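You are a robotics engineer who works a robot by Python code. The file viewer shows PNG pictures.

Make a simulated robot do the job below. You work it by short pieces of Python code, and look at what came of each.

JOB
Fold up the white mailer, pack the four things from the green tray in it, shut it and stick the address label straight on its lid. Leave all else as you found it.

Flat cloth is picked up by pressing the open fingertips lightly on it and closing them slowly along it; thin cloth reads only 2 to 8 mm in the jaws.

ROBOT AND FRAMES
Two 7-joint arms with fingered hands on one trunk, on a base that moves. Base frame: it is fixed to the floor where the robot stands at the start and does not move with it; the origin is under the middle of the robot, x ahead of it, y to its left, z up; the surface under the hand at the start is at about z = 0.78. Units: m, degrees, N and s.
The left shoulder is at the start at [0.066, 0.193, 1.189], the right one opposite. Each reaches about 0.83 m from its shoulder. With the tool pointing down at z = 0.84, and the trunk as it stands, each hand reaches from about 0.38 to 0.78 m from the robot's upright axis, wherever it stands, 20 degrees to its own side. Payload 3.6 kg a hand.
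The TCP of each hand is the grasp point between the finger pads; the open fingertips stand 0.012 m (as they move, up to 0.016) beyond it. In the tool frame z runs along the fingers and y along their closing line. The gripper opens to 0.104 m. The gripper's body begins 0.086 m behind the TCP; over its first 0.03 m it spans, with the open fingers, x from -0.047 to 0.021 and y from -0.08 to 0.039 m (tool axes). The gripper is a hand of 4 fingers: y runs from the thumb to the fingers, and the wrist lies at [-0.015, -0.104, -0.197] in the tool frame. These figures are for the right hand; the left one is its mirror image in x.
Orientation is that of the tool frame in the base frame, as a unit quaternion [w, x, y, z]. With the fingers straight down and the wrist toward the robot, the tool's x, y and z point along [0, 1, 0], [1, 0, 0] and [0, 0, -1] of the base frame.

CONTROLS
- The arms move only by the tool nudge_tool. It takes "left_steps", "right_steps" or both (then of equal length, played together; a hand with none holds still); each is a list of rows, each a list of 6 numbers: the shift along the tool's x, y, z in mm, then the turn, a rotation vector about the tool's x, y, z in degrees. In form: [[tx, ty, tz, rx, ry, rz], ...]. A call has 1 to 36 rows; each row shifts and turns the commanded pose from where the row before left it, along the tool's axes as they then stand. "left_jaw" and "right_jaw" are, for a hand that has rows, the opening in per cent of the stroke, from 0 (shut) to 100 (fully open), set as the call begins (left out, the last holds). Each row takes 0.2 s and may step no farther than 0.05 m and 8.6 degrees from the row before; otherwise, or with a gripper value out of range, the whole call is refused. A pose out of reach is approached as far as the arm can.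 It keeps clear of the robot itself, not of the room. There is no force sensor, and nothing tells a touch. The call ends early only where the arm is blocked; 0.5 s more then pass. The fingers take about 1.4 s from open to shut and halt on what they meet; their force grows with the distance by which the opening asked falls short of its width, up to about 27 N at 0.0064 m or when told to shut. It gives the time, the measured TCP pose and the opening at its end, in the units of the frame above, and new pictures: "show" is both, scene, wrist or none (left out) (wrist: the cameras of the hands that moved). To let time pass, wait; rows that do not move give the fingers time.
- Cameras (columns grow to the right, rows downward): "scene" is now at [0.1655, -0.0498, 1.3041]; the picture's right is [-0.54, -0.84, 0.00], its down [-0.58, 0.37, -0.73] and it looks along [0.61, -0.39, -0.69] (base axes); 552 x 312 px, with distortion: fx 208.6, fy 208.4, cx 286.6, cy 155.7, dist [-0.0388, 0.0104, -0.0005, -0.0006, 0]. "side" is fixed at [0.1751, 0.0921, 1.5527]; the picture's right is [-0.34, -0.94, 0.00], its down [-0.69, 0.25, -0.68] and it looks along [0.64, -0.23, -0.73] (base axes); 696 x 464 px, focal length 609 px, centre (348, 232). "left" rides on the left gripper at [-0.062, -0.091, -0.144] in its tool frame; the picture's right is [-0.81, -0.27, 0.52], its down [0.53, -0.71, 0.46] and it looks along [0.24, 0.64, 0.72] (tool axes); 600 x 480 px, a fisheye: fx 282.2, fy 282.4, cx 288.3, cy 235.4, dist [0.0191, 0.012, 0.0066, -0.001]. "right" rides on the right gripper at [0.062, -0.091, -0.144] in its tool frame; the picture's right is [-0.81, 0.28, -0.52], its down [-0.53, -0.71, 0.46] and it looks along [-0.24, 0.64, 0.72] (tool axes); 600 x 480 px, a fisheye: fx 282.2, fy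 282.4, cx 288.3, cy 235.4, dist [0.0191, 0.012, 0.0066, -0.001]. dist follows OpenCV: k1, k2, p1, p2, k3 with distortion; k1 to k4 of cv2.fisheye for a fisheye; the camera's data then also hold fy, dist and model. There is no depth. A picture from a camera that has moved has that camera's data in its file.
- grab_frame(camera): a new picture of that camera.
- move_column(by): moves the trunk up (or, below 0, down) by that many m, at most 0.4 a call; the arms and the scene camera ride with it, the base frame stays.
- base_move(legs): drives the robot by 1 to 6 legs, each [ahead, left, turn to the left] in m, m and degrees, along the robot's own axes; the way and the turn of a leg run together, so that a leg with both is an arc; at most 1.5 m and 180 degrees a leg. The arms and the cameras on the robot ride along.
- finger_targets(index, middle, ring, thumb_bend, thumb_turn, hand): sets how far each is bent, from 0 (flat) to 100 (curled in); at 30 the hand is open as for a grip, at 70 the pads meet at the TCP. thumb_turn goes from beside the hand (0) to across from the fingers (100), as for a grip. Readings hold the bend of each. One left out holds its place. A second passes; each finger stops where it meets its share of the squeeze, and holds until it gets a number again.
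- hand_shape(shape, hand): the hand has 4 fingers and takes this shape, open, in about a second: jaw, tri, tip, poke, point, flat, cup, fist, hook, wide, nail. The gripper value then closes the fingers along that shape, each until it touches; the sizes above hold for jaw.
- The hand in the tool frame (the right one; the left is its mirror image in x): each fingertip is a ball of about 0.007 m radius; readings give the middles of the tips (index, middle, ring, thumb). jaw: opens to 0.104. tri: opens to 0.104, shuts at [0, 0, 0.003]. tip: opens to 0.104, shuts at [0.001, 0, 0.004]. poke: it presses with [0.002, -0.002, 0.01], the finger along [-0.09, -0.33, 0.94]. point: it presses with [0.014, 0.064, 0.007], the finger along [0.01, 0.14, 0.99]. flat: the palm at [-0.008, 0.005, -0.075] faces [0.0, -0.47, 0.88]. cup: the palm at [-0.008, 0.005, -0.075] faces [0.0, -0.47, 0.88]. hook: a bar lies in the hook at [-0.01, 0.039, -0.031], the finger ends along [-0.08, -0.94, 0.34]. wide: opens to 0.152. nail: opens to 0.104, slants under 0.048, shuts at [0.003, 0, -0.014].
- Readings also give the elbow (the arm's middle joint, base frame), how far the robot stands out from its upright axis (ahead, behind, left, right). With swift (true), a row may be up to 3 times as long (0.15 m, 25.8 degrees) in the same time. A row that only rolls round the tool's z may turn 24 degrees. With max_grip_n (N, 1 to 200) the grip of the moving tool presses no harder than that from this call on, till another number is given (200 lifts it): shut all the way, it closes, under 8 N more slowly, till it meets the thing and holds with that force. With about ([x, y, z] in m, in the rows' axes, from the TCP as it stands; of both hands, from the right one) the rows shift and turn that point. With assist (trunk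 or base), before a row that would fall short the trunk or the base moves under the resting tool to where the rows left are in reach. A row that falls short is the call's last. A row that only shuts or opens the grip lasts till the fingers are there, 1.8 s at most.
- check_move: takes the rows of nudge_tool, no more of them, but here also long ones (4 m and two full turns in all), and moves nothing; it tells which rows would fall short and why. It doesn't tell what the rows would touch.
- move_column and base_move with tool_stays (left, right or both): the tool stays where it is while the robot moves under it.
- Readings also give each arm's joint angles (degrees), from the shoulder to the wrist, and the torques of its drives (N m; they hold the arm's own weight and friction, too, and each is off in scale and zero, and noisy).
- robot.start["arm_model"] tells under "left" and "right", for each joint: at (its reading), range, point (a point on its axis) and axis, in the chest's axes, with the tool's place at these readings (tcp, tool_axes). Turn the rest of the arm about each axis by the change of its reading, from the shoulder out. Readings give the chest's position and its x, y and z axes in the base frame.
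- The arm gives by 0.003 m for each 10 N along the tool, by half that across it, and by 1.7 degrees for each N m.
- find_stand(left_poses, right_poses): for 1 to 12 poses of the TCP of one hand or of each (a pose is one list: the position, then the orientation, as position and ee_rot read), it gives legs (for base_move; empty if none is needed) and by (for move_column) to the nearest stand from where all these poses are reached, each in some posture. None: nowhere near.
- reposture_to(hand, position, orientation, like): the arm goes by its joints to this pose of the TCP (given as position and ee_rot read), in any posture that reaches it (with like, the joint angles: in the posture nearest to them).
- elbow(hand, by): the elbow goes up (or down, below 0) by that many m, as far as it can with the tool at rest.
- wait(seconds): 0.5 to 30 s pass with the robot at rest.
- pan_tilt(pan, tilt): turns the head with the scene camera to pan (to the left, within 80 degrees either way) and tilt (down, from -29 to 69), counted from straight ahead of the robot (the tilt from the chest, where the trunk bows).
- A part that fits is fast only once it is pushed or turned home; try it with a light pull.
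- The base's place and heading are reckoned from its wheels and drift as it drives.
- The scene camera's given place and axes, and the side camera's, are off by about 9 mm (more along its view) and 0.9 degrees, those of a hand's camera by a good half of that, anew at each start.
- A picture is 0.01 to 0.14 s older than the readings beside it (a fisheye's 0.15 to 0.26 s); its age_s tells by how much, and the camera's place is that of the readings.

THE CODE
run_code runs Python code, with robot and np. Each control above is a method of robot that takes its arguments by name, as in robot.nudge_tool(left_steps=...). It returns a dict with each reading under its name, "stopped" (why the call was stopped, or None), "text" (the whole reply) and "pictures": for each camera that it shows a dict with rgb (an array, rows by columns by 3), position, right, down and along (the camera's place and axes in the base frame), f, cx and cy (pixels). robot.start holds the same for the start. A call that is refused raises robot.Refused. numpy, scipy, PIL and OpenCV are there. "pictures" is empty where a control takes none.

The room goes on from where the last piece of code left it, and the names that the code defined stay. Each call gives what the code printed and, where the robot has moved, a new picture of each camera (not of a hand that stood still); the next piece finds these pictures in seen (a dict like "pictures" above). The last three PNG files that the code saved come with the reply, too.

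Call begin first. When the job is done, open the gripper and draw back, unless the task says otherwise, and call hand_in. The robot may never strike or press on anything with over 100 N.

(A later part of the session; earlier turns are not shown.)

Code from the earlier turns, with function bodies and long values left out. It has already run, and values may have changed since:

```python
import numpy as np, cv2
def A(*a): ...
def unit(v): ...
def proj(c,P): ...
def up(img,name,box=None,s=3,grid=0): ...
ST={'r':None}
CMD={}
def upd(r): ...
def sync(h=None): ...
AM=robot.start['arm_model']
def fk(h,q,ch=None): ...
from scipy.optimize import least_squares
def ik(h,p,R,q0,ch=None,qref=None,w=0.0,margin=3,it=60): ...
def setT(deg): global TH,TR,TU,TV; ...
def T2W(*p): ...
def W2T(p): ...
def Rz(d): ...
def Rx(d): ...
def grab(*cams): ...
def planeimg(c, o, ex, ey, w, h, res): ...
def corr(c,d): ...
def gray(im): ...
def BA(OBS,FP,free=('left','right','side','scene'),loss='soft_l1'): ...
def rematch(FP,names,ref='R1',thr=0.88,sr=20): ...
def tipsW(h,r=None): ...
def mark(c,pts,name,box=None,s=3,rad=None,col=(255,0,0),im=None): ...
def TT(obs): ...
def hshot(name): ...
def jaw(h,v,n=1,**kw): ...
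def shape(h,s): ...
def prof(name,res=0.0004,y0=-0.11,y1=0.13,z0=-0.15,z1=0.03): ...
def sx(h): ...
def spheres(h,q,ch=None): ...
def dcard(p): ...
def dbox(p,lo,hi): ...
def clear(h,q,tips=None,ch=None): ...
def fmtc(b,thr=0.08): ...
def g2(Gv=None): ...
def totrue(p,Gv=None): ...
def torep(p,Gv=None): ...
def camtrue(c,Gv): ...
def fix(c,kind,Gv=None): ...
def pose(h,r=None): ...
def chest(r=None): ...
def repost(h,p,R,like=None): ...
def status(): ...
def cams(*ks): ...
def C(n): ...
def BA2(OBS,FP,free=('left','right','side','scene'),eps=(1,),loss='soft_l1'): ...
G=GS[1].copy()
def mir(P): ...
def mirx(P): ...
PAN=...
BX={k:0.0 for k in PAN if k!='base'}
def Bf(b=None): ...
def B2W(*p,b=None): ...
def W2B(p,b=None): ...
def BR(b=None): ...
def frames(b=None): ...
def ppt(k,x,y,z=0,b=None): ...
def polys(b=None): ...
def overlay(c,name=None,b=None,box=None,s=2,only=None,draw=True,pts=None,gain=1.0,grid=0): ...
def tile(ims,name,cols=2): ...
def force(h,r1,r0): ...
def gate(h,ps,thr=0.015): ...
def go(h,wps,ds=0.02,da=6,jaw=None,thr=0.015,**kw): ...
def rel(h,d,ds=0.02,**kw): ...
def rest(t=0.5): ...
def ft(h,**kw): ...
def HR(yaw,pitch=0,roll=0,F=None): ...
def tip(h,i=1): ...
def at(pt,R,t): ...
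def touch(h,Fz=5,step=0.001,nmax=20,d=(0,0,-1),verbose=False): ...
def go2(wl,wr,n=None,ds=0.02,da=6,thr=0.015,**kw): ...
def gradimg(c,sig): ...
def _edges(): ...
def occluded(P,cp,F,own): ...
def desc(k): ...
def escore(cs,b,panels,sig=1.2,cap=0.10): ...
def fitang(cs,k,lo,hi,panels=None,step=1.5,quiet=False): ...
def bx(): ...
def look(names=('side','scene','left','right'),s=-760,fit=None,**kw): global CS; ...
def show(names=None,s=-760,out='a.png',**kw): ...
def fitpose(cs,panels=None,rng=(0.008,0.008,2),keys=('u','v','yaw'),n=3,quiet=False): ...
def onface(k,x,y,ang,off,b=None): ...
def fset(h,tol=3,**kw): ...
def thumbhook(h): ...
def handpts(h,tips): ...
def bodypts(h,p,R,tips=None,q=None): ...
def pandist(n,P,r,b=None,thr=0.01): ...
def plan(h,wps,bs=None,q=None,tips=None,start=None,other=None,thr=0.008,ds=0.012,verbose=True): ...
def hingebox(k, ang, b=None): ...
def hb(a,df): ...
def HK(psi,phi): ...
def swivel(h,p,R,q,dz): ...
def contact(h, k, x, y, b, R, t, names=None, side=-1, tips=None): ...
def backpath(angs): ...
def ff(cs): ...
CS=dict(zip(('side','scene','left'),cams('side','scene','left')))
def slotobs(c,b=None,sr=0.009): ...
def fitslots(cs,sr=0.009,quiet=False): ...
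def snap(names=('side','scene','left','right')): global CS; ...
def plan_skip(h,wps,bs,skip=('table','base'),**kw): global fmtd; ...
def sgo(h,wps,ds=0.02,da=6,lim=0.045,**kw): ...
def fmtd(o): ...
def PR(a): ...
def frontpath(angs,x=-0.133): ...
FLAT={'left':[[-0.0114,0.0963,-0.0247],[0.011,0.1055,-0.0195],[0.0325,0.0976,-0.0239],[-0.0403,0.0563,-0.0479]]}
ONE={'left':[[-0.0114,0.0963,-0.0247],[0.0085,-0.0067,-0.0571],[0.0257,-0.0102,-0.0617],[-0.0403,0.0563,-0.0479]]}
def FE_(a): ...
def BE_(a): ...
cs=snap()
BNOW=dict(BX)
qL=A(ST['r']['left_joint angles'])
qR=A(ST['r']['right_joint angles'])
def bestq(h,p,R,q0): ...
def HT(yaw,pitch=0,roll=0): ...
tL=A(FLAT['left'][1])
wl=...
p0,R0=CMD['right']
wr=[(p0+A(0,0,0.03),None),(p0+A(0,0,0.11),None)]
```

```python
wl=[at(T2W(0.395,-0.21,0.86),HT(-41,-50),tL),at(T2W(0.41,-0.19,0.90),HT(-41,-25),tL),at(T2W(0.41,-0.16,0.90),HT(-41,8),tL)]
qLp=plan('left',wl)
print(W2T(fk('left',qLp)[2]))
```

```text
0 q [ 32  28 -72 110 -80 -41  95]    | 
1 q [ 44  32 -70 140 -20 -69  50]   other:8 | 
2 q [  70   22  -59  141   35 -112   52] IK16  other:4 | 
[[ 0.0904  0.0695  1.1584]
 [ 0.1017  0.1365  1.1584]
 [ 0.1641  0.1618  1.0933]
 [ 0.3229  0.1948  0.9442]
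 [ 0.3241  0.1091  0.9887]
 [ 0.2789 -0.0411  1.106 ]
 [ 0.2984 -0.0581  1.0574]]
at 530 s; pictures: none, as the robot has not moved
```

```python
src='''
CHO=[None]
def chest(r=None):
    if CHO[0] is not None and r is None: return CHO[0]
    r=r or ST['r']; return totrue(r['chest position']), g2()[0].T@A(r['chest axes']).T
def basepose():
    x,y,hd=ST['r']['robot x, y, heading']; return totrue(A(x,y,0)),hd-G[2]
def whatif(ahead=0,left=0,turn=0,dz=0):
    CHO[0]=None
    if not(ahead or left or turn or dz): return
    cp,cR=chest(); o,hd=basepose(); o2=o+Rz(hd)@A(ahead,left,0)
    CHO[0]=(o2+Rz(turn)@(cp-o)+A(0,0,dz),Rz(turn)@cR)
def HT(yaw,pitch=0,roll=0): return HR(yaw,pitch,roll,F=TR)
def bestq(h,p,R,q0):
    q,e,pts=ik(h,p,R,q0,it=80); return q,e
'''
open('lib16.py','w').write(src); exec(src)
for mv in ((-0.03,0,18,0),(-0.02,0,28,0)):
    whatif(*mv); print('=====',mv,'shoulders',W2T(fk('left',qL)[2][1]),W2T(fk('right',qR)[2][1]))
    BX.update(BNOW)
    R=HR(0,0); p=B2W(-0.0745,-0.045,0.05); q,e=bestq('right',p,R,qR); print('pinch0 q',q.round(0),e.round(1),fmtc(clear('right',q)))
    BX.update(u=0.57,v=-0.275,yaw=50); yw=50
    R=HR(0,0); p=B2W(-0.0745,-0.045,0.05); q,e=bestq('right',p,R,q); print('pinch q',q.round(0),e.round(1),fmtc(clear('right',q)))
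    Rp=HR(35-yw,31); pp,_=at(B2W(0.0,-0.02,0.007),Rp,FLAT['right'][1]); qp,e=bestq('right',pp,Rp,qR); oth=bodypts('right',pp,Rp,FLAT['right'],qp); print('pin q',qp.round(0),e.round(1),fmtc(clear('right',qp)),fmtd(pandist(*oth,thr=0.02)))
    t=ONE['left'][0]
    for k,x,y0,y1,pit in (('ebl',0.112,-92,-85,6),('efl',-0.112,-75,-90,10)):
        an=[0,60,130]
        wps=[contact('left',k,x,0.166,{k:a},HR(y0+(y1-y0)*a/130,pit),t,names=['index'],tips=ONE['left']) for a in an]
        q,e=bestq('left',*wps[0],A(60,20,-60,120,20,-90,45)); print(k)
        q=plan('left',wps,[{k:a} for a in an],q=q,tips=ONE['left'],start=wps[0],other=oth)
        BX[k]=96
    an=[25,45,70,92]; pt=[-65,-55,-35,-15]
    wps=[contact('left','il',-0.01,0.245,{'sl':a},HR(-90,p_),FLAT['left'][1],names=['index','middle','ring'],tips=FLAT['left']) for a,p_ in zip(an,pt)]
    q,e=bestq('left',*wps[0],qL); print('side'); BX['sl']=25
    q=plan('left',wps,[{'sl':a} for a in an],q=q,tips=FLAT['left'],start=wps[0],other=oth)
    q,e=bestq('left',B2W(0,0.1135,0.04),HR(-90,0),q); print('lock',q.round(0),e.round(1),fmtc(clear('left',q)))
whatif(); BX.update(BNOW)
```

```text
===== (-0.03, 0, 18, 0) shoulders [0.0115 0.1642 1.1584] [ 0.0678 -0.2169  1.1585]
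pinch0 q [ 50.  79. -44. 130.  32. -65.  73.] 0.0 wallR:0.046(upper)
pinch q [ 69.  67. -44.  76. 100. -57. -48.] 0.0 wallR:0.067(fore)
pin q [ 77.  60. -50.  87.  71. -85.  -7.] 0.0  middle_tip/base:0 middle_tip/table:3 ring_tip/base:8 index_tip/base:9 middle/base:9 ring/base:17 index/base:19
ebl
0 q [ 72  18 -61 104  39 -78  17]    | index_tip/ebl:0 index/ebl:1
1 q [ 71  11 -65 104  31 -82  26]    | index_tip/ebl:-2 index/ebl:1
2 q [ 74   0 -66  90  28 -79  28]    | index_tip/ebl:-3 palm/wl:-2 ring/wl:0 index/ebl:1
efl
0 q [  63   -7  -74  107   12 -102   49]    | index_tip/efl:0 index/efl:1
1 q [ 67  -1 -68 104  21 -94  38]    | index_tip/efl:-2 index/efl:0
2 q [ 74  -6 -66  87  29 -85  25]    | index_tip/efl:-3 index/efl:0 thumb_tip/efl:8
side
0 q [  48   20  -89   80 -118  -49  145]    | middle_tip/il:0 middle/il:6
1 q [ 42  25 -76 100 -95 -27 116]    | middle_tip/il:0 middle/il:6 ring_tip/il:8
2 q [ 62  24 -84 119 -21 -47  60]    | middle_tip/il:-2 middle/il:5 ring_tip/il:7
3 q [ 81  13 -81 117  17 -70  50]    | middle_tip/il:-1 middle/il:6 ring_tip/il:7
lock [ 90.  -7. -80.  75.  39. -62.  34.] 0.0 
===== (-0.02, 0, 28, 0) shoulders [-0.0145  0.1666  1.1584] [ 0.1071 -0.1989  1.1585]
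pinch0 q [ 45. 100. -53. 136.  23. -53.  97.] 0.0 wallR:0.063(upper)
pinch q [-18. 124. -19.  84.  37.  34.  61.] 0.0 
pin q [ 63.  79. -46.  96.  80. -74.  -3.] 0.0  middle_tip/base:0 middle_tip/table:3 ring_tip/base:8 index_tip/base:9 middle/base:9 ring/base:17 index/base:19
ebl
0 q [ 75   8 -66  98  40 -77  13]    | index_tip/ebl:0 index/ebl:1
1 q [ 73   1 -70  98  32 -80  22]    | index_tip/ebl:-2 index/ebl:1
2 q [ 75 -10 -70  83  29 -77  24]    | index_tip/ebl:-3 palm/wl:-2 ring/wl:0 index/ebl:1
efl
0 q [  62  -14  -80  102   13 -100   46]    | index_tip/efl:0 index/efl:1
1 q [ 67  -9 -73  99  22 -92  34]    | index_tip/efl:-2 index/efl:0
2 q [ 74 -16 -70  80  29 -82  20]    | index_tip/efl:-3 index/efl:0 thumb_tip/efl:8
side
0 q [  51   14  -95   76 -121  -47  149]    | middle_tip/il:0 middle/il:6
1 q [  44   19  -79   97 -101  -21  120]    | middle_tip/il:0 middle/il:6 ring_tip/il:8
2 q [ 68  16 -92 115 -18 -45  62]    | middle_tip/il:-2 middle/il:5 ring_tip/il:7
3 q [ 87   4 -89 112  20 -65  53]    | middle_tip/il:-1 middle/il:6 ring_tip/il:7
lock [ 94. -18. -89.  66.  46. -56.  32.] 0.0
at 530 s; pictures: none, as the robot has not moved
```

```python
p0,R0=CMD['right']
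go('right',[(p0+A(0,0,0.012),None)],ds=0.004)
go('right',[(p0+A(0,0,0.06),None),(p0+T2W(-0.03,0,0.12),None)])
rel('left',T2W(-0.03,0.01,0.01))
rest()
cs=snap(); fitslots(cs); fitang(cs,'f',80,100); fitang(cs,'b',80,100); status()
for k in CS:
    b0=dict(BX); print(k,end=' '); fitpose([CS[k]],quiet=False); BX.update(b0)
BNOW=dict(BX); show()
```

```text
slots 4 u 0.5209 v -0.2509 yaw -5.30 rms 0.4
f 90.5 peaks [(90, 439)] median 331
b 91.0 peaks [(90, 688)] median 438
left T [ 0.3429 -0.1888  0.7395] q [  35   25  -77   96 -100  -48  117] el [0.155 0.236 0.866] err [-2.6 -1.3  1.4] [0.1 0.4 0.1] w 0.0963 table:0.070(palm)
right T [ 0.4221 -0.2868  0.9353] q [  95   44  -58  107   74 -103   25] el [ 0.23  -0.475  1.072] err [ 0.8  1.6 -0.9] [-0.   0.3 -0. ] w 0.1679 
side pose {'u': 0.5224, 'v': -0.2474, 'yaw': -5.3002}
scene pose {'u': 0.5181, 'v': -0.2479, 'yaw': -5.5102}
left pose {'u': 0.4937, 'v': -0.2494, 'yaw': -3.9402}
right pose {'u': 0.5187, 'v': -0.2531, 'yaw': -5.7202}
at 534 s; pictures: scene, right, left, side, a.png
```

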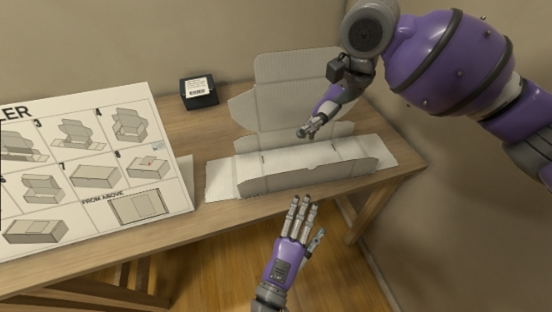

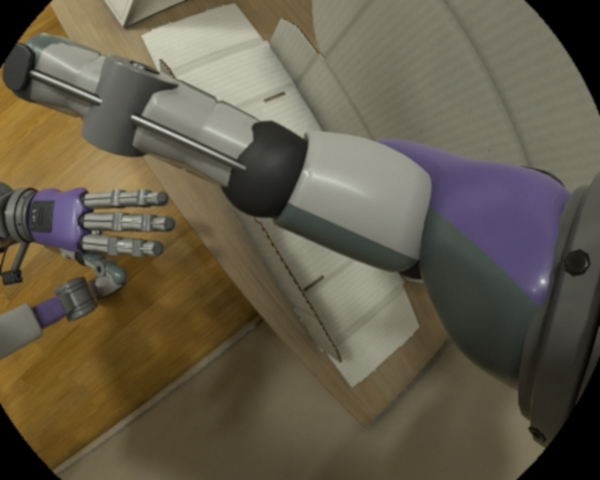

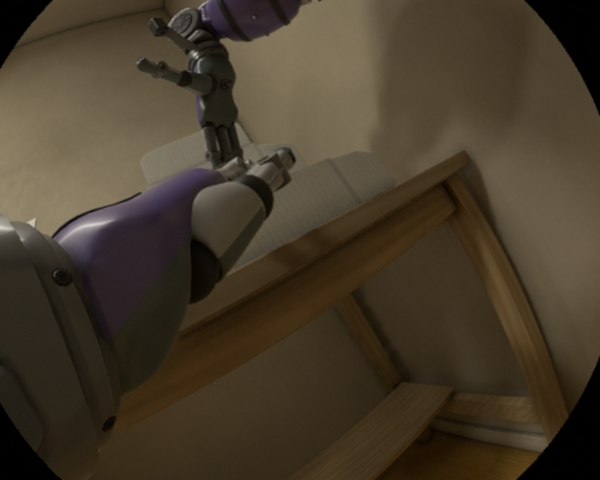

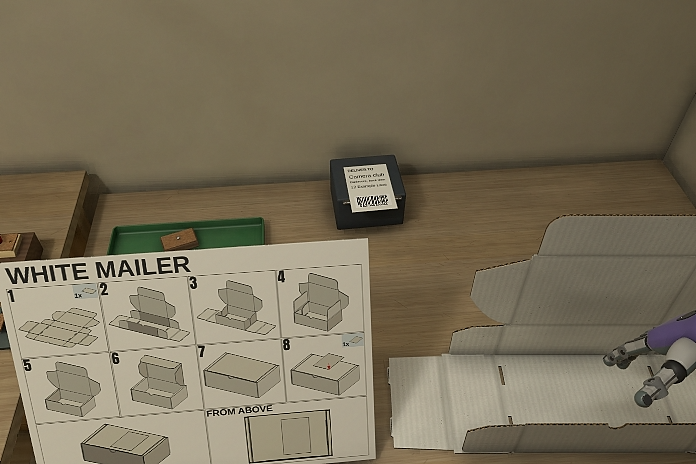

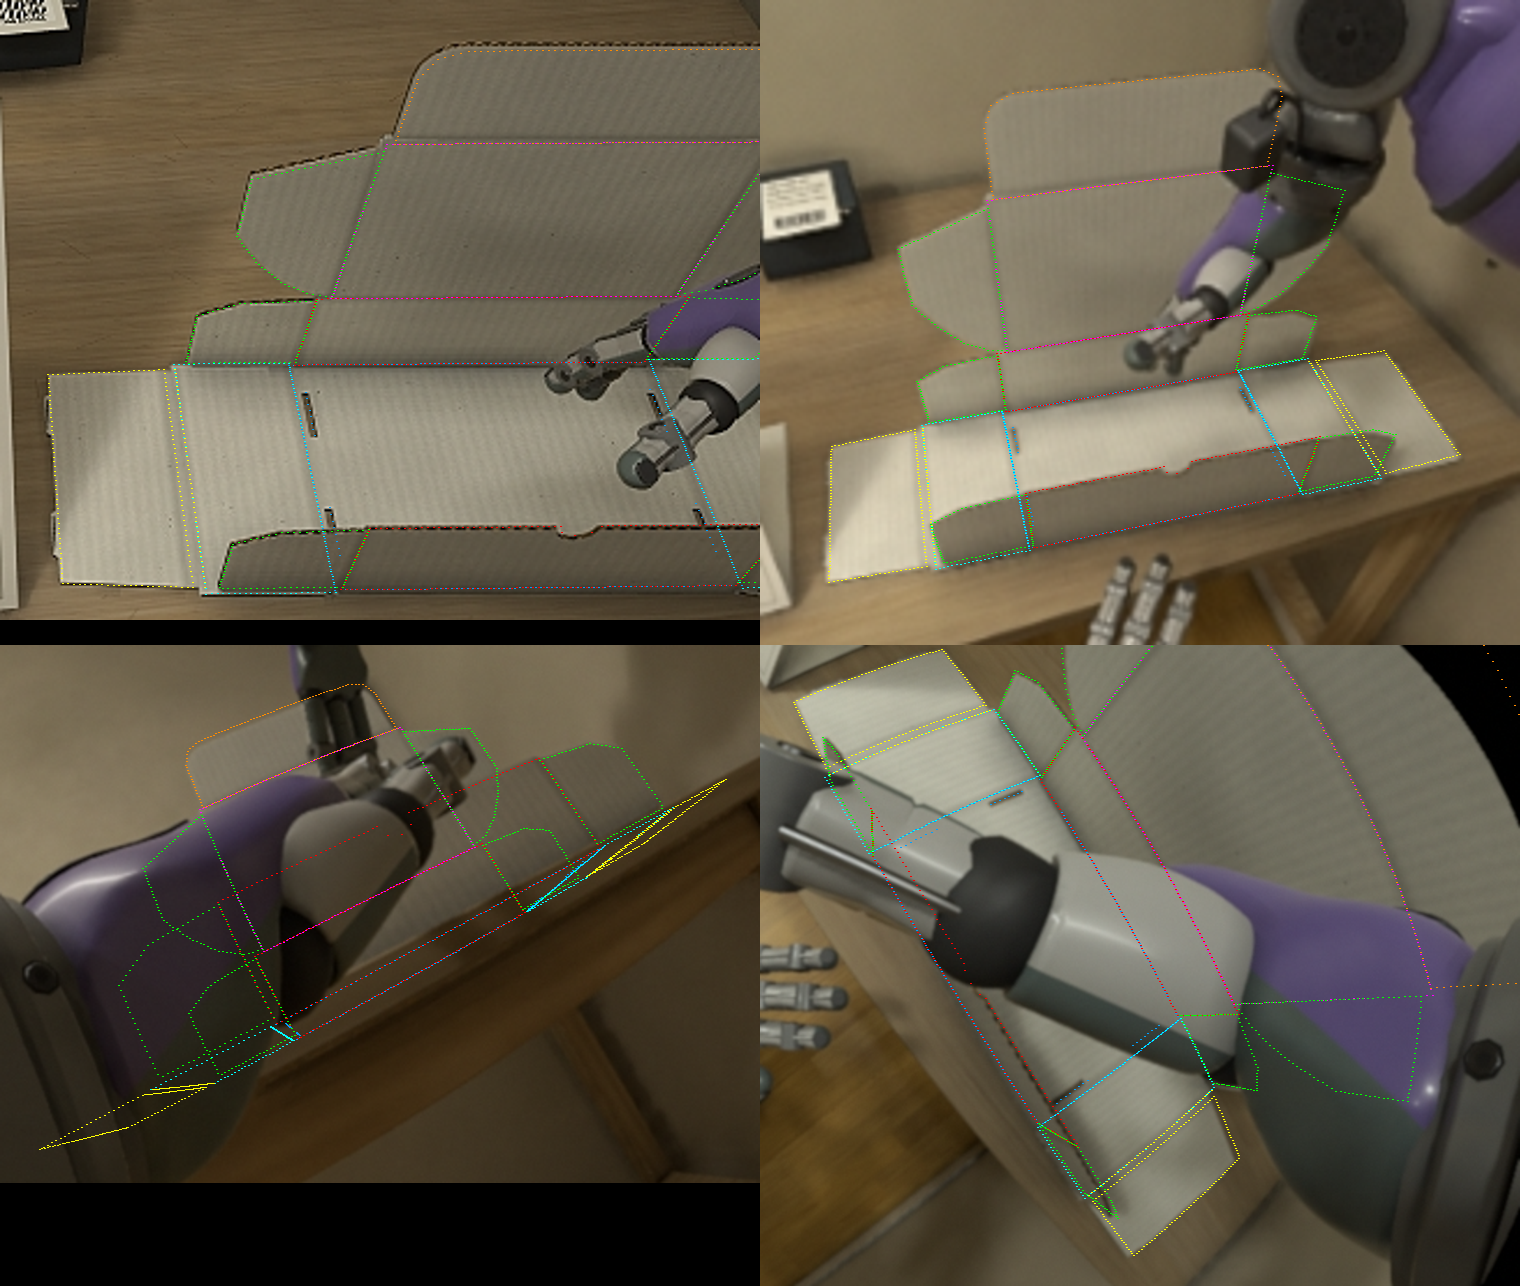

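```python
src='''
CARD_O=T2W(0.4646,0.0546,0.7843); CARD_UP=unit(T2W(0.5988,0.056,1.065)-CARD_O); CARD_L=TV.copy()
def patches(box=True):
    out=[(CARD_O+CARD_UP*a+CARD_L*b,-CARD_L,-CARD_UP) for a in np.arange(0.04,0.29,0.05) for b in np.arange(0.03,0.41,0.055)]
    out+=[(T2W(0.875,0.006,0.853),-TV,-TU),(T2W(0.94,0.006,0.856),-TV,-TU)]
    if box:
        F=frames()
        for k,x,y in (('il',0.069,0.2725),('il',-0.069,0.2725),('ir',0.069,-0.2725),('ir',-0.069,-0.2725),('flap',0.36,0.095),('flap',0.36,-0.095),('wl',0.266,0.172),('wr',0.266,-0.172),('f',-0.143,0),('base',0.039,0.11),('base',0.039,-0.11),('efl',-0.133,0.184),('efr',-0.133,-0.184)):
            R,t=F[k]; out.append((R@A(x,y,0)+t,R[:,1],R[:,0]))
    return out
def pmatch(cref,c,p,ex,ey,res=0.001,hw=20,sr=20):
    for cc in (cref,c):
        uv=proj(cc,p)[0]; H,W=cc['rgb'].shape[:2]
        if not(12<uv[0]<W-12 and 12<uv[1]<H-12) or (p-cc['position'])@cc['along']<0.05: return None,0
    a=cv2.GaussianBlur(gray(planeimg(cref,p,ex,ey,2*hw+1,2*hw+1,res)),(0,0),1.5); n=2*(hw+sr)+1
    if a.std()<4: return None,0
    b=cv2.GaussianBlur(gray(planeimg(c,p,ex,ey,n,n,res)),(0,0),1.5)
    m=cv2.matchTemplate(b,a,cv2.TM_CCOEFF_NORMED); _,s,_,(x,y)=cv2.minMaxLoc(m)
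    if not(0<x<2*sr and 0<y<2*sr): return None,0
    dx=0.5*(m[y,x-1]-m[y,x+1])/(m[y,x-1]-2*m[y,x]+m[y,x+1]-1e-9); dy=0.5*(m[y-1,x]-m[y+1,x])/(m[y-1,x]-2*m[y,x]+m[y+1,x]-1e-9)
    return proj(c,p+ex*(x+dx-sr)*res+ey*(y+dy-sr)*res)[0],s
def regG(ref,kind='scene',box=True,raw=None,smin=0.8):
    global G
    raw=raw or grab(kind)[0]; Gv=G.copy(); PT=patches(box)
    for rep in range(2):
        c=fix(raw,kind,Gv); ob=[]
        for p,ex,ey in PT:
            uv,s=pmatch(ref,c,p,ex,ey)
            if uv is not None and s>smin: ob.append((p,uv))
        if len(ob)<4: print('regG: too few',len(ob)); return None
        P=A([o[0] for o in ob]); U=A([o[1] for o in ob])
        s=least_squares(lambda x:(proj(fix(raw,kind,x),P)-U).ravel(),Gv,loss='soft_l1',f_scale=0.4,x_scale=[0.001,0.001,0.1]); Gv=s.x
    print('regG n',len(ob),'G',Gv,'med px %.2f'%np.median(np.abs(s.fun))); return Gv
def setG(Gv):
    global G
    rep={h:(torep(CMD[h][0]),g2()[0]@CMD[h][1]) for h in CMD}; G=A(Gv)
    for h in CMD: CMD[h]=(totrue(rep[h][0]),g2()[0].T@rep[h][1])
def drive(legs,**kw):
    r=upd(robot.base_move(legs=legs,**kw)); rest(); sync(); print('base',ST['r']['robot x, y, heading'])
def head(pan,tilt): upd(robot.pan_tilt(pan=pan,tilt=tilt))
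'''
open('lib17.py','w').write(src); exec(src)
shape('right','jaw'); jaw('right',60)
REF=cams('scene')[0]; print(regG(REF))
drive([[-0.05,0,0],[0,0,14]])
head(-20,50)
Gn=regG(REF)
if Gn is not None: setG(Gn)
cs=snap(); status()
for k in ('side','scene','right'):
    b0=dict(BX); print(k,end=' '); fitpose([CS[k]],quiet=False); BX.update(b0)
show()
```

```text
regG n 40 G [0.002  0.0014 0.1842] med px 0.02
[0.002  0.0014 0.1842]
base [-0.0568, -0.0175, -9.4]
regG n 34 G [0.0025 0.0003 0.0111] med px 0.20
left T [ 0.3207 -0.0892  0.74  ] q [  35   25  -77   96 -101  -48  118] el [0.032 0.273 0.866] err [0.  0.  0.1] [ 0. -0. -0.] w 0.0963 
right T [ 0.4195 -0.1655  0.936 ] q [  95   44  -58  107   74 -103   25] el [ 0.281 -0.397  1.073] err [0.1 0.  0. ] [-0.  0. -0.] w 0.0635 
side pose {'u': 0.5216, 'v': -0.2516, 'yaw': -5.7802}
scene pose {'u': 0.5187, 'v': -0.2488, 'yaw': -6.1602}
right pose {'u': 0.5179, 'v': -0.2487, 'yaw': -6.4002}
at 540 s; pictures: scene, right, left, side, a.png
```

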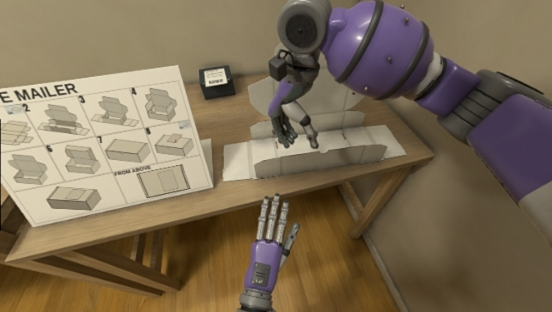

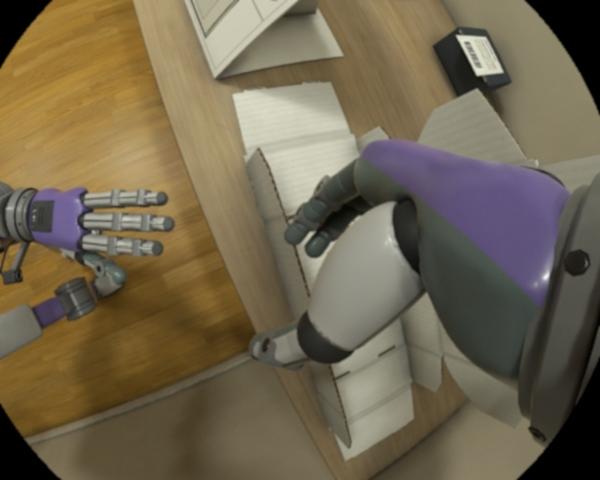

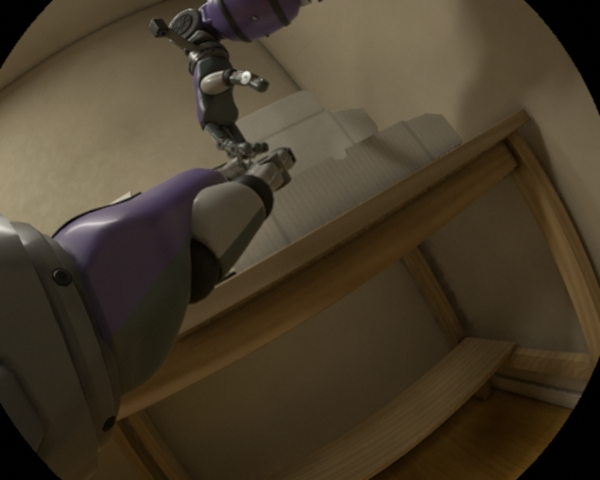

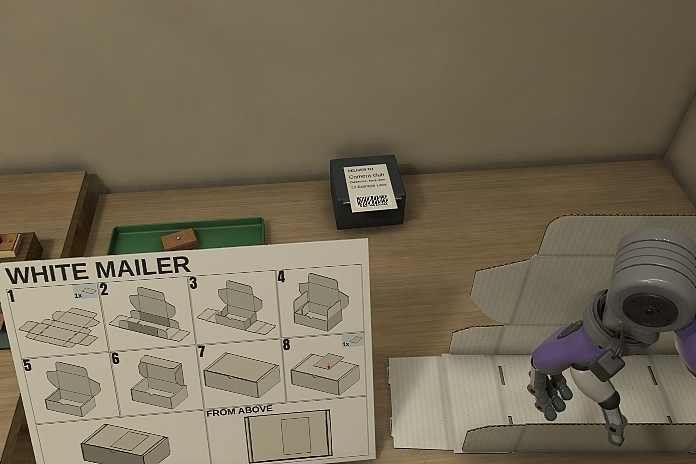

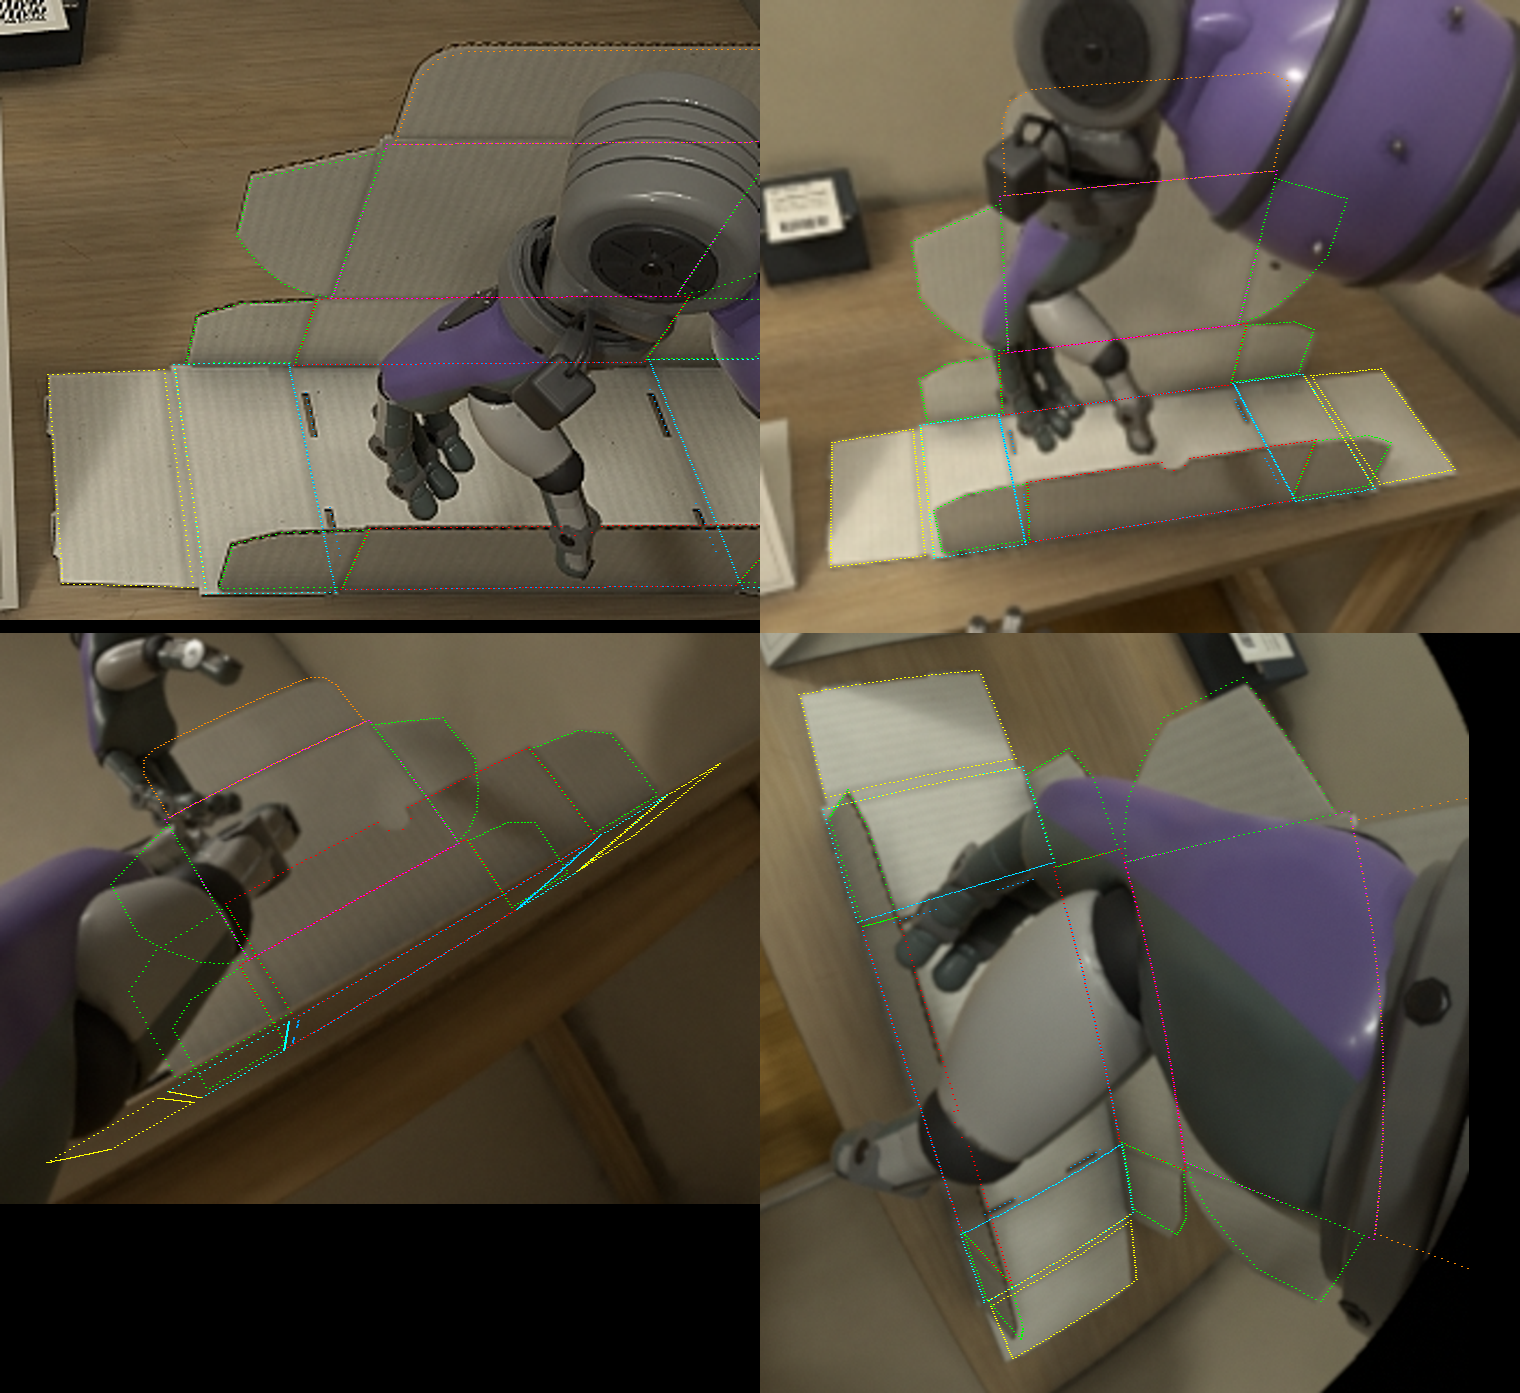

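```python
BX.update(u=0.520,v=-0.250,yaw=-5.8)
print(W2T(tipsW('left')))
wl=[at(T2W(0.36,-0.07,0.87),HT(-27,-50),tL),at(T2W(0.36,-0.04,0.90),HT(-30,-15),tL)]
qLp=plan('left',wl)
Rg=HR(0,0); pg=B2W(-0.0758,-0.02,0.052)
wr=[(pg+A(0,0,0.075),HR(15,10)),(pg+A(0,0,0.05),Rg),(pg,Rg)]
q=plan('right',wr)
# the turn
b1={**BX,'u':0.57,'v':-0.275,'yaw':50}
def carry(h,b0,b1,n,mid=None):
    p0,R0=CMD[h] if mid is None else mid; o0,B0=Bf(b0); out=[];bs=[]
    for f in np.linspace(0,1,n+1)[1:]:
        b={k:b0[k]+(b1[k]-b0[k])*f for k in b0}; o,B=Bf(b); out.append((o+B@B0.T@(p0-o0),B@B0.T@R0)); bs.append(b)
    return out,bs
w,bs=carry('right',BX,b1,5,(pg,Rg)); plan('right',w,bs,q=q,start=(pg,Rg))
for b in bs:
    P=W2T(np.vstack(list(polys(b).values()))); print(round(b['yaw']),P.min(0),P.max(0))
```

```text
[[ 0.3425 -0.1117  0.8342]
 [ 0.3607 -0.0965  0.8398]
 [ 0.3641 -0.0741  0.836 ]
 [ 0.2943 -0.1202  0.8128]]
0 q [ 31  34 -72 116 -81 -41  96]    | 
1 q [ 59  40 -70 141   9 -73  50] IK41   | 
0 q [ 79  69 -50 120  61 -78  42]    | 
1 q [ 71  70 -52 128  40 -77  66]    | 
2 q [ 66  68 -56 125  33 -71  69]    | 
0 q [ 67  73 -56 120  41 -58  53]    | 
1 q [ 70  74 -57 112  54 -48  32]  wallR:0.050(upper)  | 
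2 q [ 73  73 -58 102  72 -44   5]    | 
3 q [ 76  69 -57  90  89 -47 -23]    | 
4 q [ 79  62 -55  75  99 -57 -46]    | 
5 [ 0.4358 -0.5328  0.783 ] [0.6242 0.0228 1.0745]
17 [ 0.3964 -0.5409  0.783 ] [0.6836 0.0209 1.0745]
28 [ 0.3623 -0.5384  0.783 ] [0.7377 0.0084 1.0745]
39 [ 0.3354 -0.5255  0.783 ] [ 0.7846 -0.0145  1.0745]
50 [ 0.3169 -0.503   0.783 ] [ 0.8231 -0.047   1.0745]
at 540 s; pictures: none, as the robot has not moved
```

```python
go('left',[at(T2W(0.35,-0.06,0.875),HT(-27,-50),tL)])
jaw('right',40)
sgo('right',wr[:2],lim=0.055); rest()
cs=snap(); fitslots([CS['side'],CS['right'],CS['scene']]); status()
pg=B2W(-0.0758,-0.02,0.052); Rg=HR(0,0)
sgo('right',[(pg,Rg)],ds=0.012,lim=0.055); rest()
cs=snap(); print(W2B(tipsW('right')))
show(('side','scene','left','right'),only=['f','base'],pts=tipsW('right'))
```

```text
slots: too few 3
left T [ 0.2984 -0.0459  0.783 ] q [ 30  36 -72 118 -82 -42  97] el [0.006 0.327 0.892] err [ 0.5 -0.1  1.4] [-0.  -0.2 -0.2] w 0.0963 
right T [ 0.4439 -0.2644  0.8846] q [ 70  70 -50 128  40 -77  66] el [ 0.155 -0.495  1.073] err [ 1.3 -2.2 -0.4] [ 0.  -0.2  0.2] w 0.0417 wallR:0.059(upper)
[[-0.048  -0.0137  0.0477]
 [-0.0477 -0.031   0.048 ]
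 [-0.0477 -0.0472  0.0521]
 [-0.1054 -0.0192  0.0486]]
at 547 s; pictures: scene, right, left, side, a.png
```

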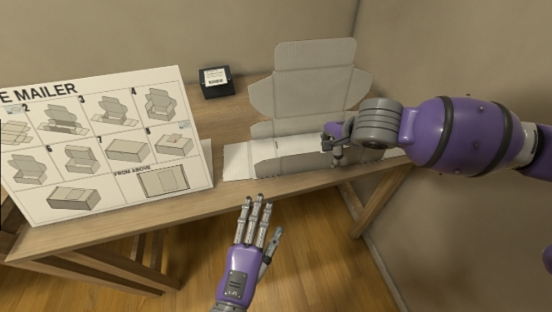

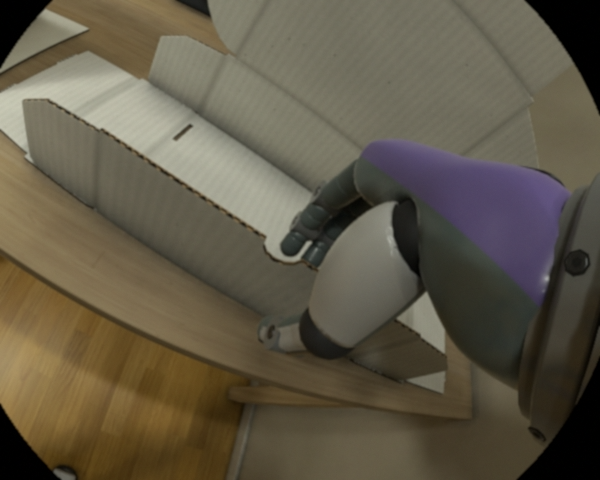

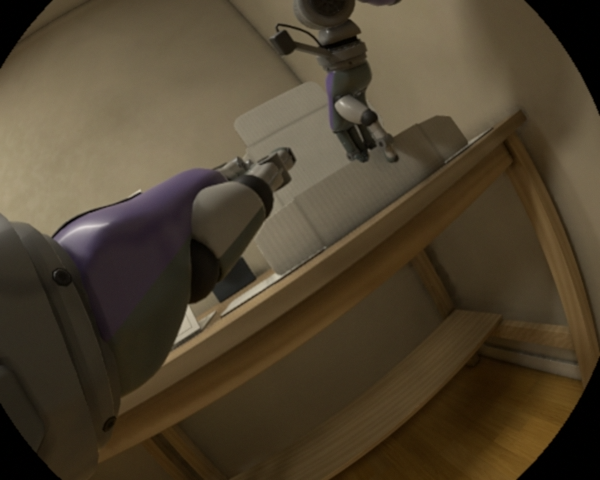

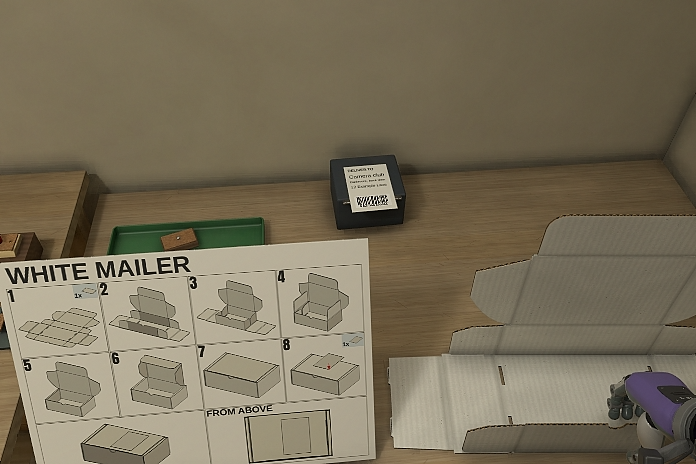

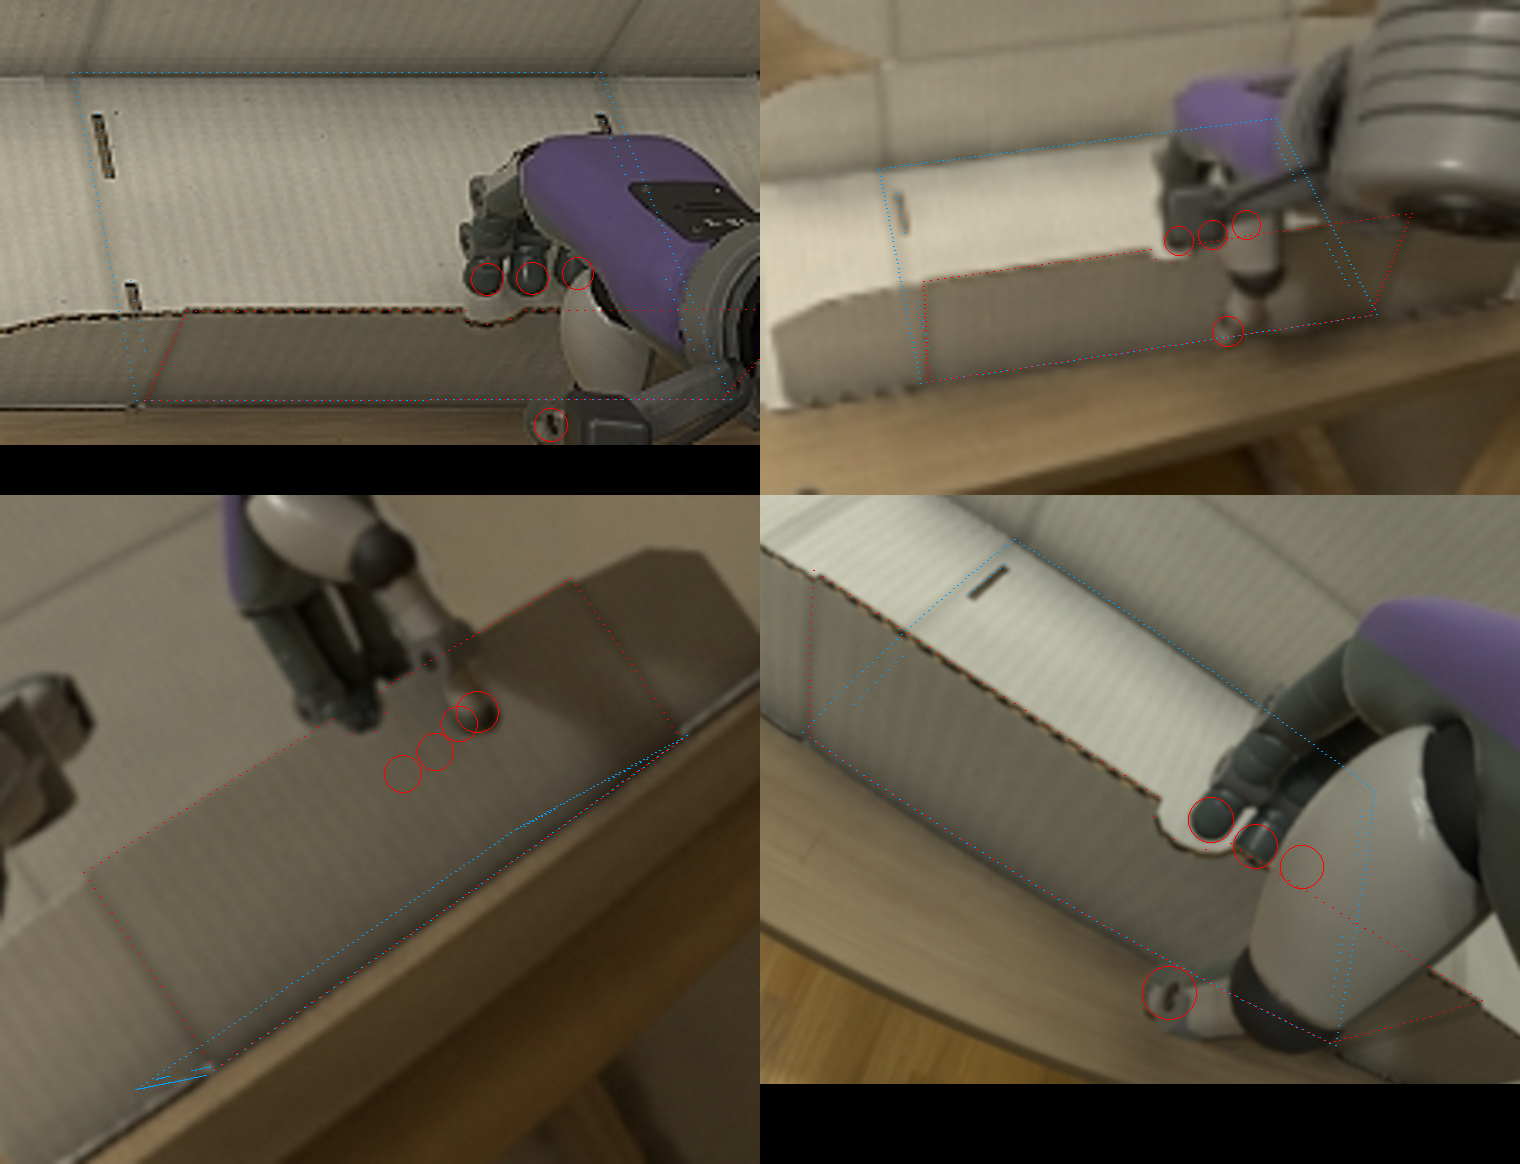

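```python
r=jaw('right',0,max_grip_n=18); rest()
print(ST['r']['right_width'],ST['r']['right_bend'],W2B(tipsW('right')))
cs=snap(); fitpose([CS['side'],CS['right'],CS['scene']]); fitang(cs,'f',80,100)
b0=dict(BX); b1={**BX,'u':0.57,'v':-0.275,'yaw':50}
w,bs=carry('right',b0,b1,5)
w=[(p+A(0,0,0.001),R) for p,R in w]
sgo('right',w[:1],ds=0.008,da=2,lim=0.052); rest(); BX.update(bs[0])
cs=snap(); print('expect',bs[0]['u'],bs[0]['v'],bs[0]['yaw']); fitpose([CS['side'],CS['right'],CS['scene']],rng=(0.008,0.008,6),n=5); fitang(cs,'f',80,100); status()
show(pts=tipsW('right'))
```

```text
0.0 [70.0, 71.0, 71.0, 68.0, 100.0] [[-0.0748 -0.0117  0.0476]
 [-0.0741 -0.0306  0.0489]
 [-0.0751 -0.048   0.051 ]
 [-0.0871 -0.0173  0.0482]]
pose {'u': 0.5165, 'v': -0.2507, 'yaw': -8.49}
f 88.5 peaks [(89, 494)] median 389
expect 0.5272 -0.25556 3.208
pose {'u': 0.5305, 'v': -0.2611, 'yaw': -1.892}
f 90.5 peaks [(90, 520)] median 411
left T [ 0.2985 -0.0458  0.783 ] q [ 30  36 -72 118 -82 -42  97] el [0.006 0.327 0.892] err [0.6 0.  1.4] [-0.  -0.2 -0.2] w 0.0963 
right T [ 0.4577 -0.2825  0.8366] q [ 67  73 -55 119  42 -57  52] el [ 0.144 -0.503  1.079] err [ 0.6 -0.6  0.6] [ 0.4 -0.3 -0.1] w 0.0 wallR:0.053(upper)
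at 552 s; pictures: scene, right, side, a.png
```

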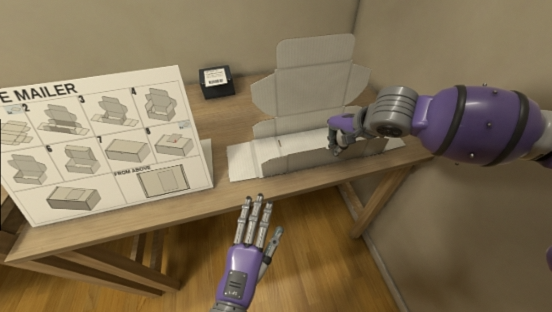

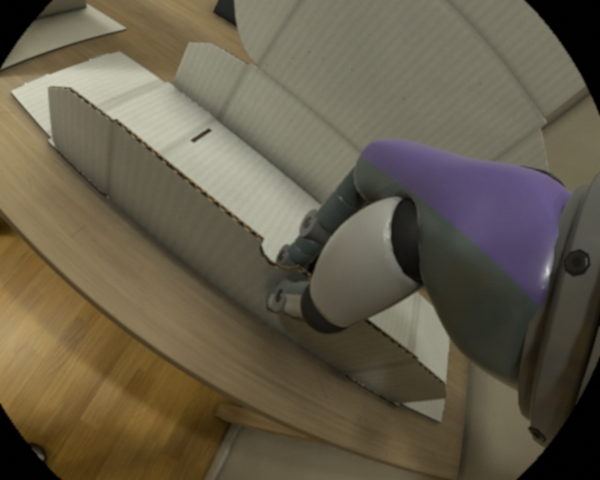

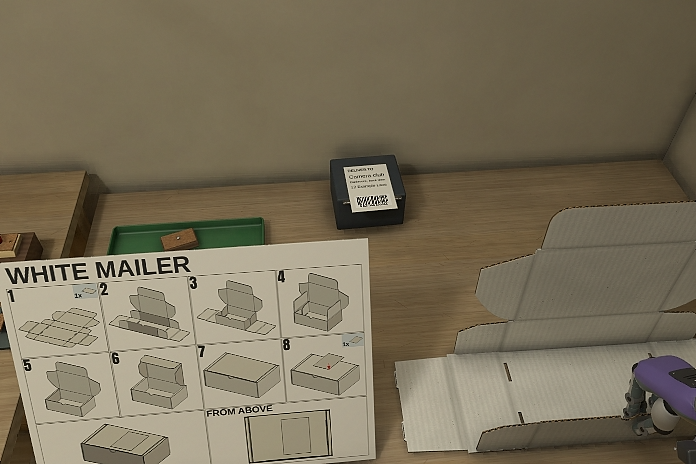

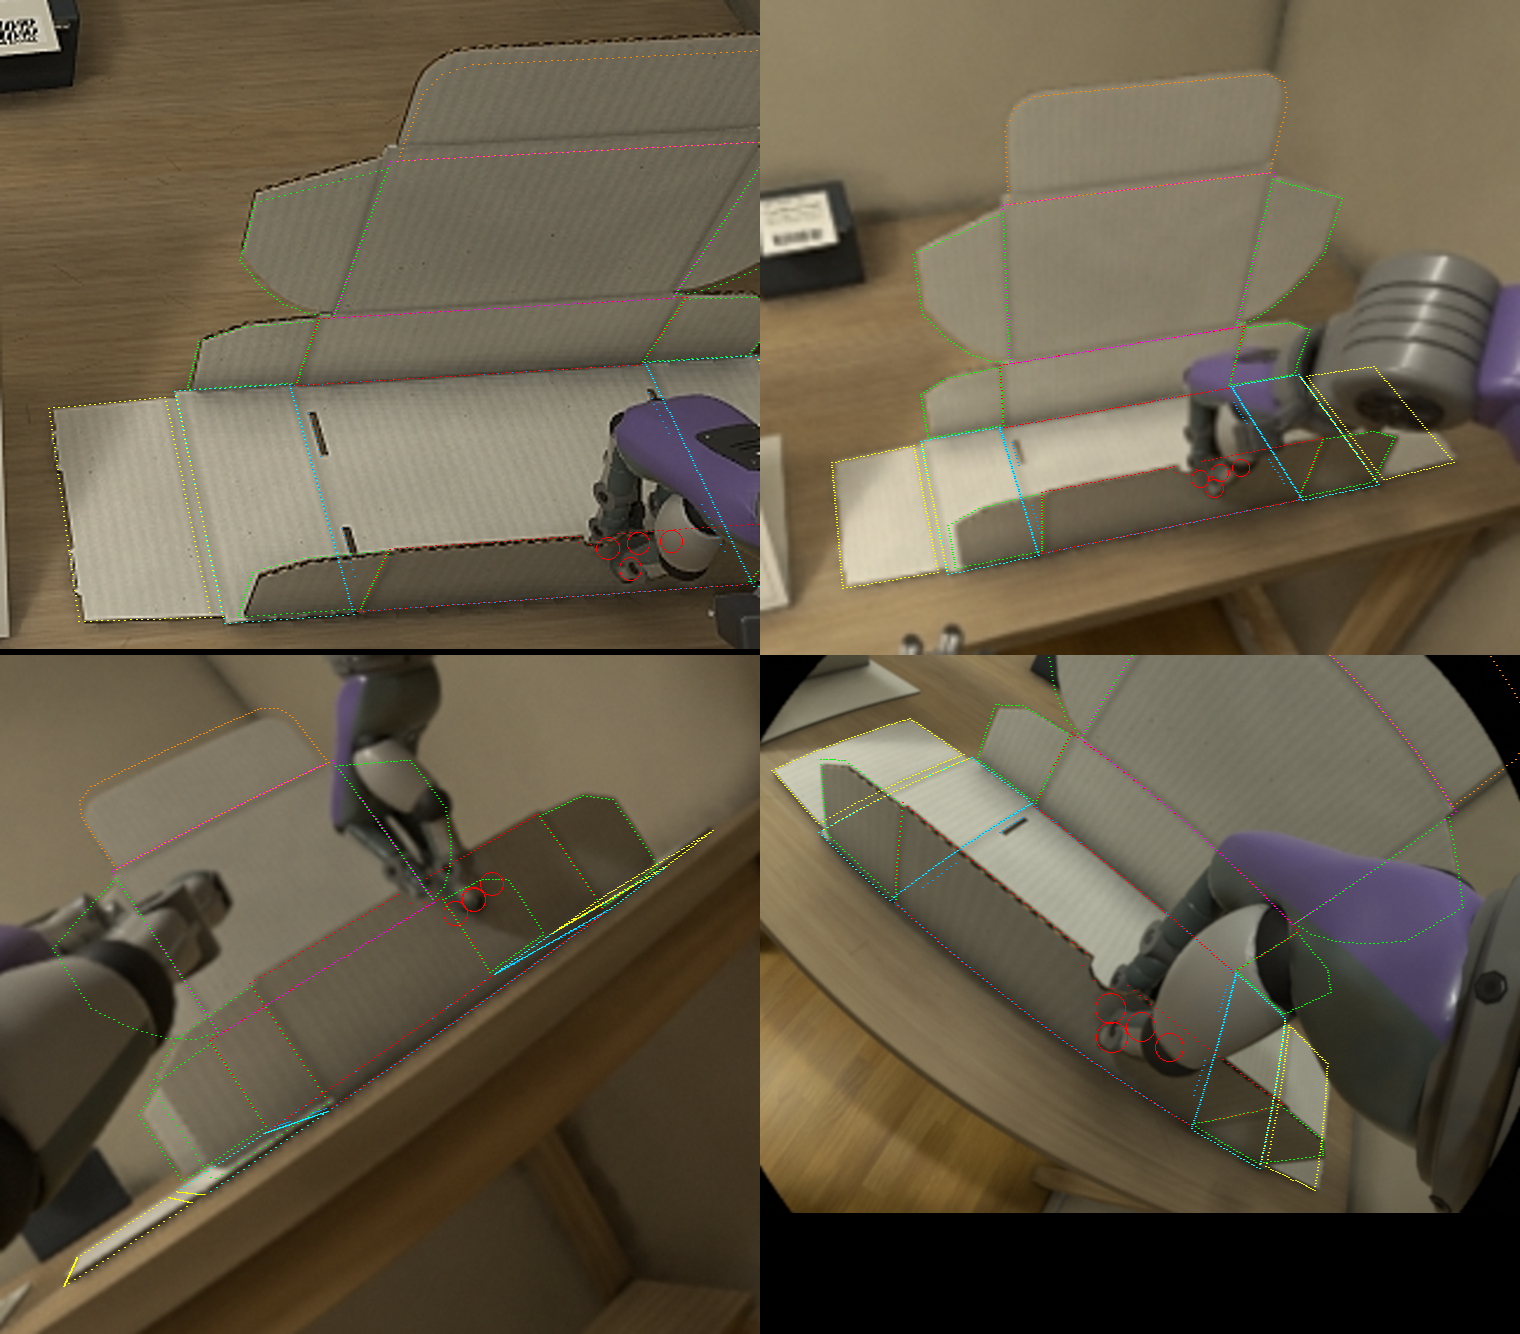

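```python
def fitbox(rng=(0.008,0.008,5),names=('side','scene','right'),panels=None,quiet=False):
    cs=snap(); fitpose([CS[k] for k in names],panels=panels or [k for k in PAN if k not in('lid','flap','wl','wr')],rng=rng,n=5,quiet=quiet); return cs
for i in range(3):
    b0=dict(BX); n=4-i; bt={**BX,'u':0.57,'v':-0.275,'yaw':50}
    w,bs=carry('right',b0,bt,n)
    sgo('right',w[:1],ds=0.008,da=2,lim=0.052); rest(); BX.update(bs[0])
    print('expect',round(bs[0]['u'],4),round(bs[0]['v'],4),round(bs[0]['yaw'],1)); fitbox()
    if abs(BX['yaw']-bs[0]['yaw'])>5: break
status(); show(pts=tipsW('right'))
```

```text
elbow down [ 0.1272 -0.4917  1.0328]
expect 0.5404 -0.2645 11.1
pose {'u': 0.5397, 'v': -0.2663, 'yaw': 10.811}
expect 0.5498 -0.2692 23.9
pose {'u': 0.5531, 'v': -0.2718, 'yaw': 23.874}
expect 0.5615 -0.2734 36.9
pose {'u': 0.56, 'v': -0.2751, 'yaw': 36.487}
left T [ 0.2985 -0.0459  0.783 ] q [ 30  36 -72 118 -82 -42  97] el [0.006 0.327 0.892] err [ 0.6 -0.1  1.4] [-0.  -0.2 -0.2] w 0.0963 
right T [ 0.5131 -0.3304  0.8362] q [ 61  62 -32  87  85 -59 -33] el [ 0.166 -0.477  1.036] err [-0.7  1.7  0.2] [ 0.2 -0.4 -0.1] w 0.0 wallR:0.079(upper)
at 560 s; pictures: scene, right, side, a.png
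```

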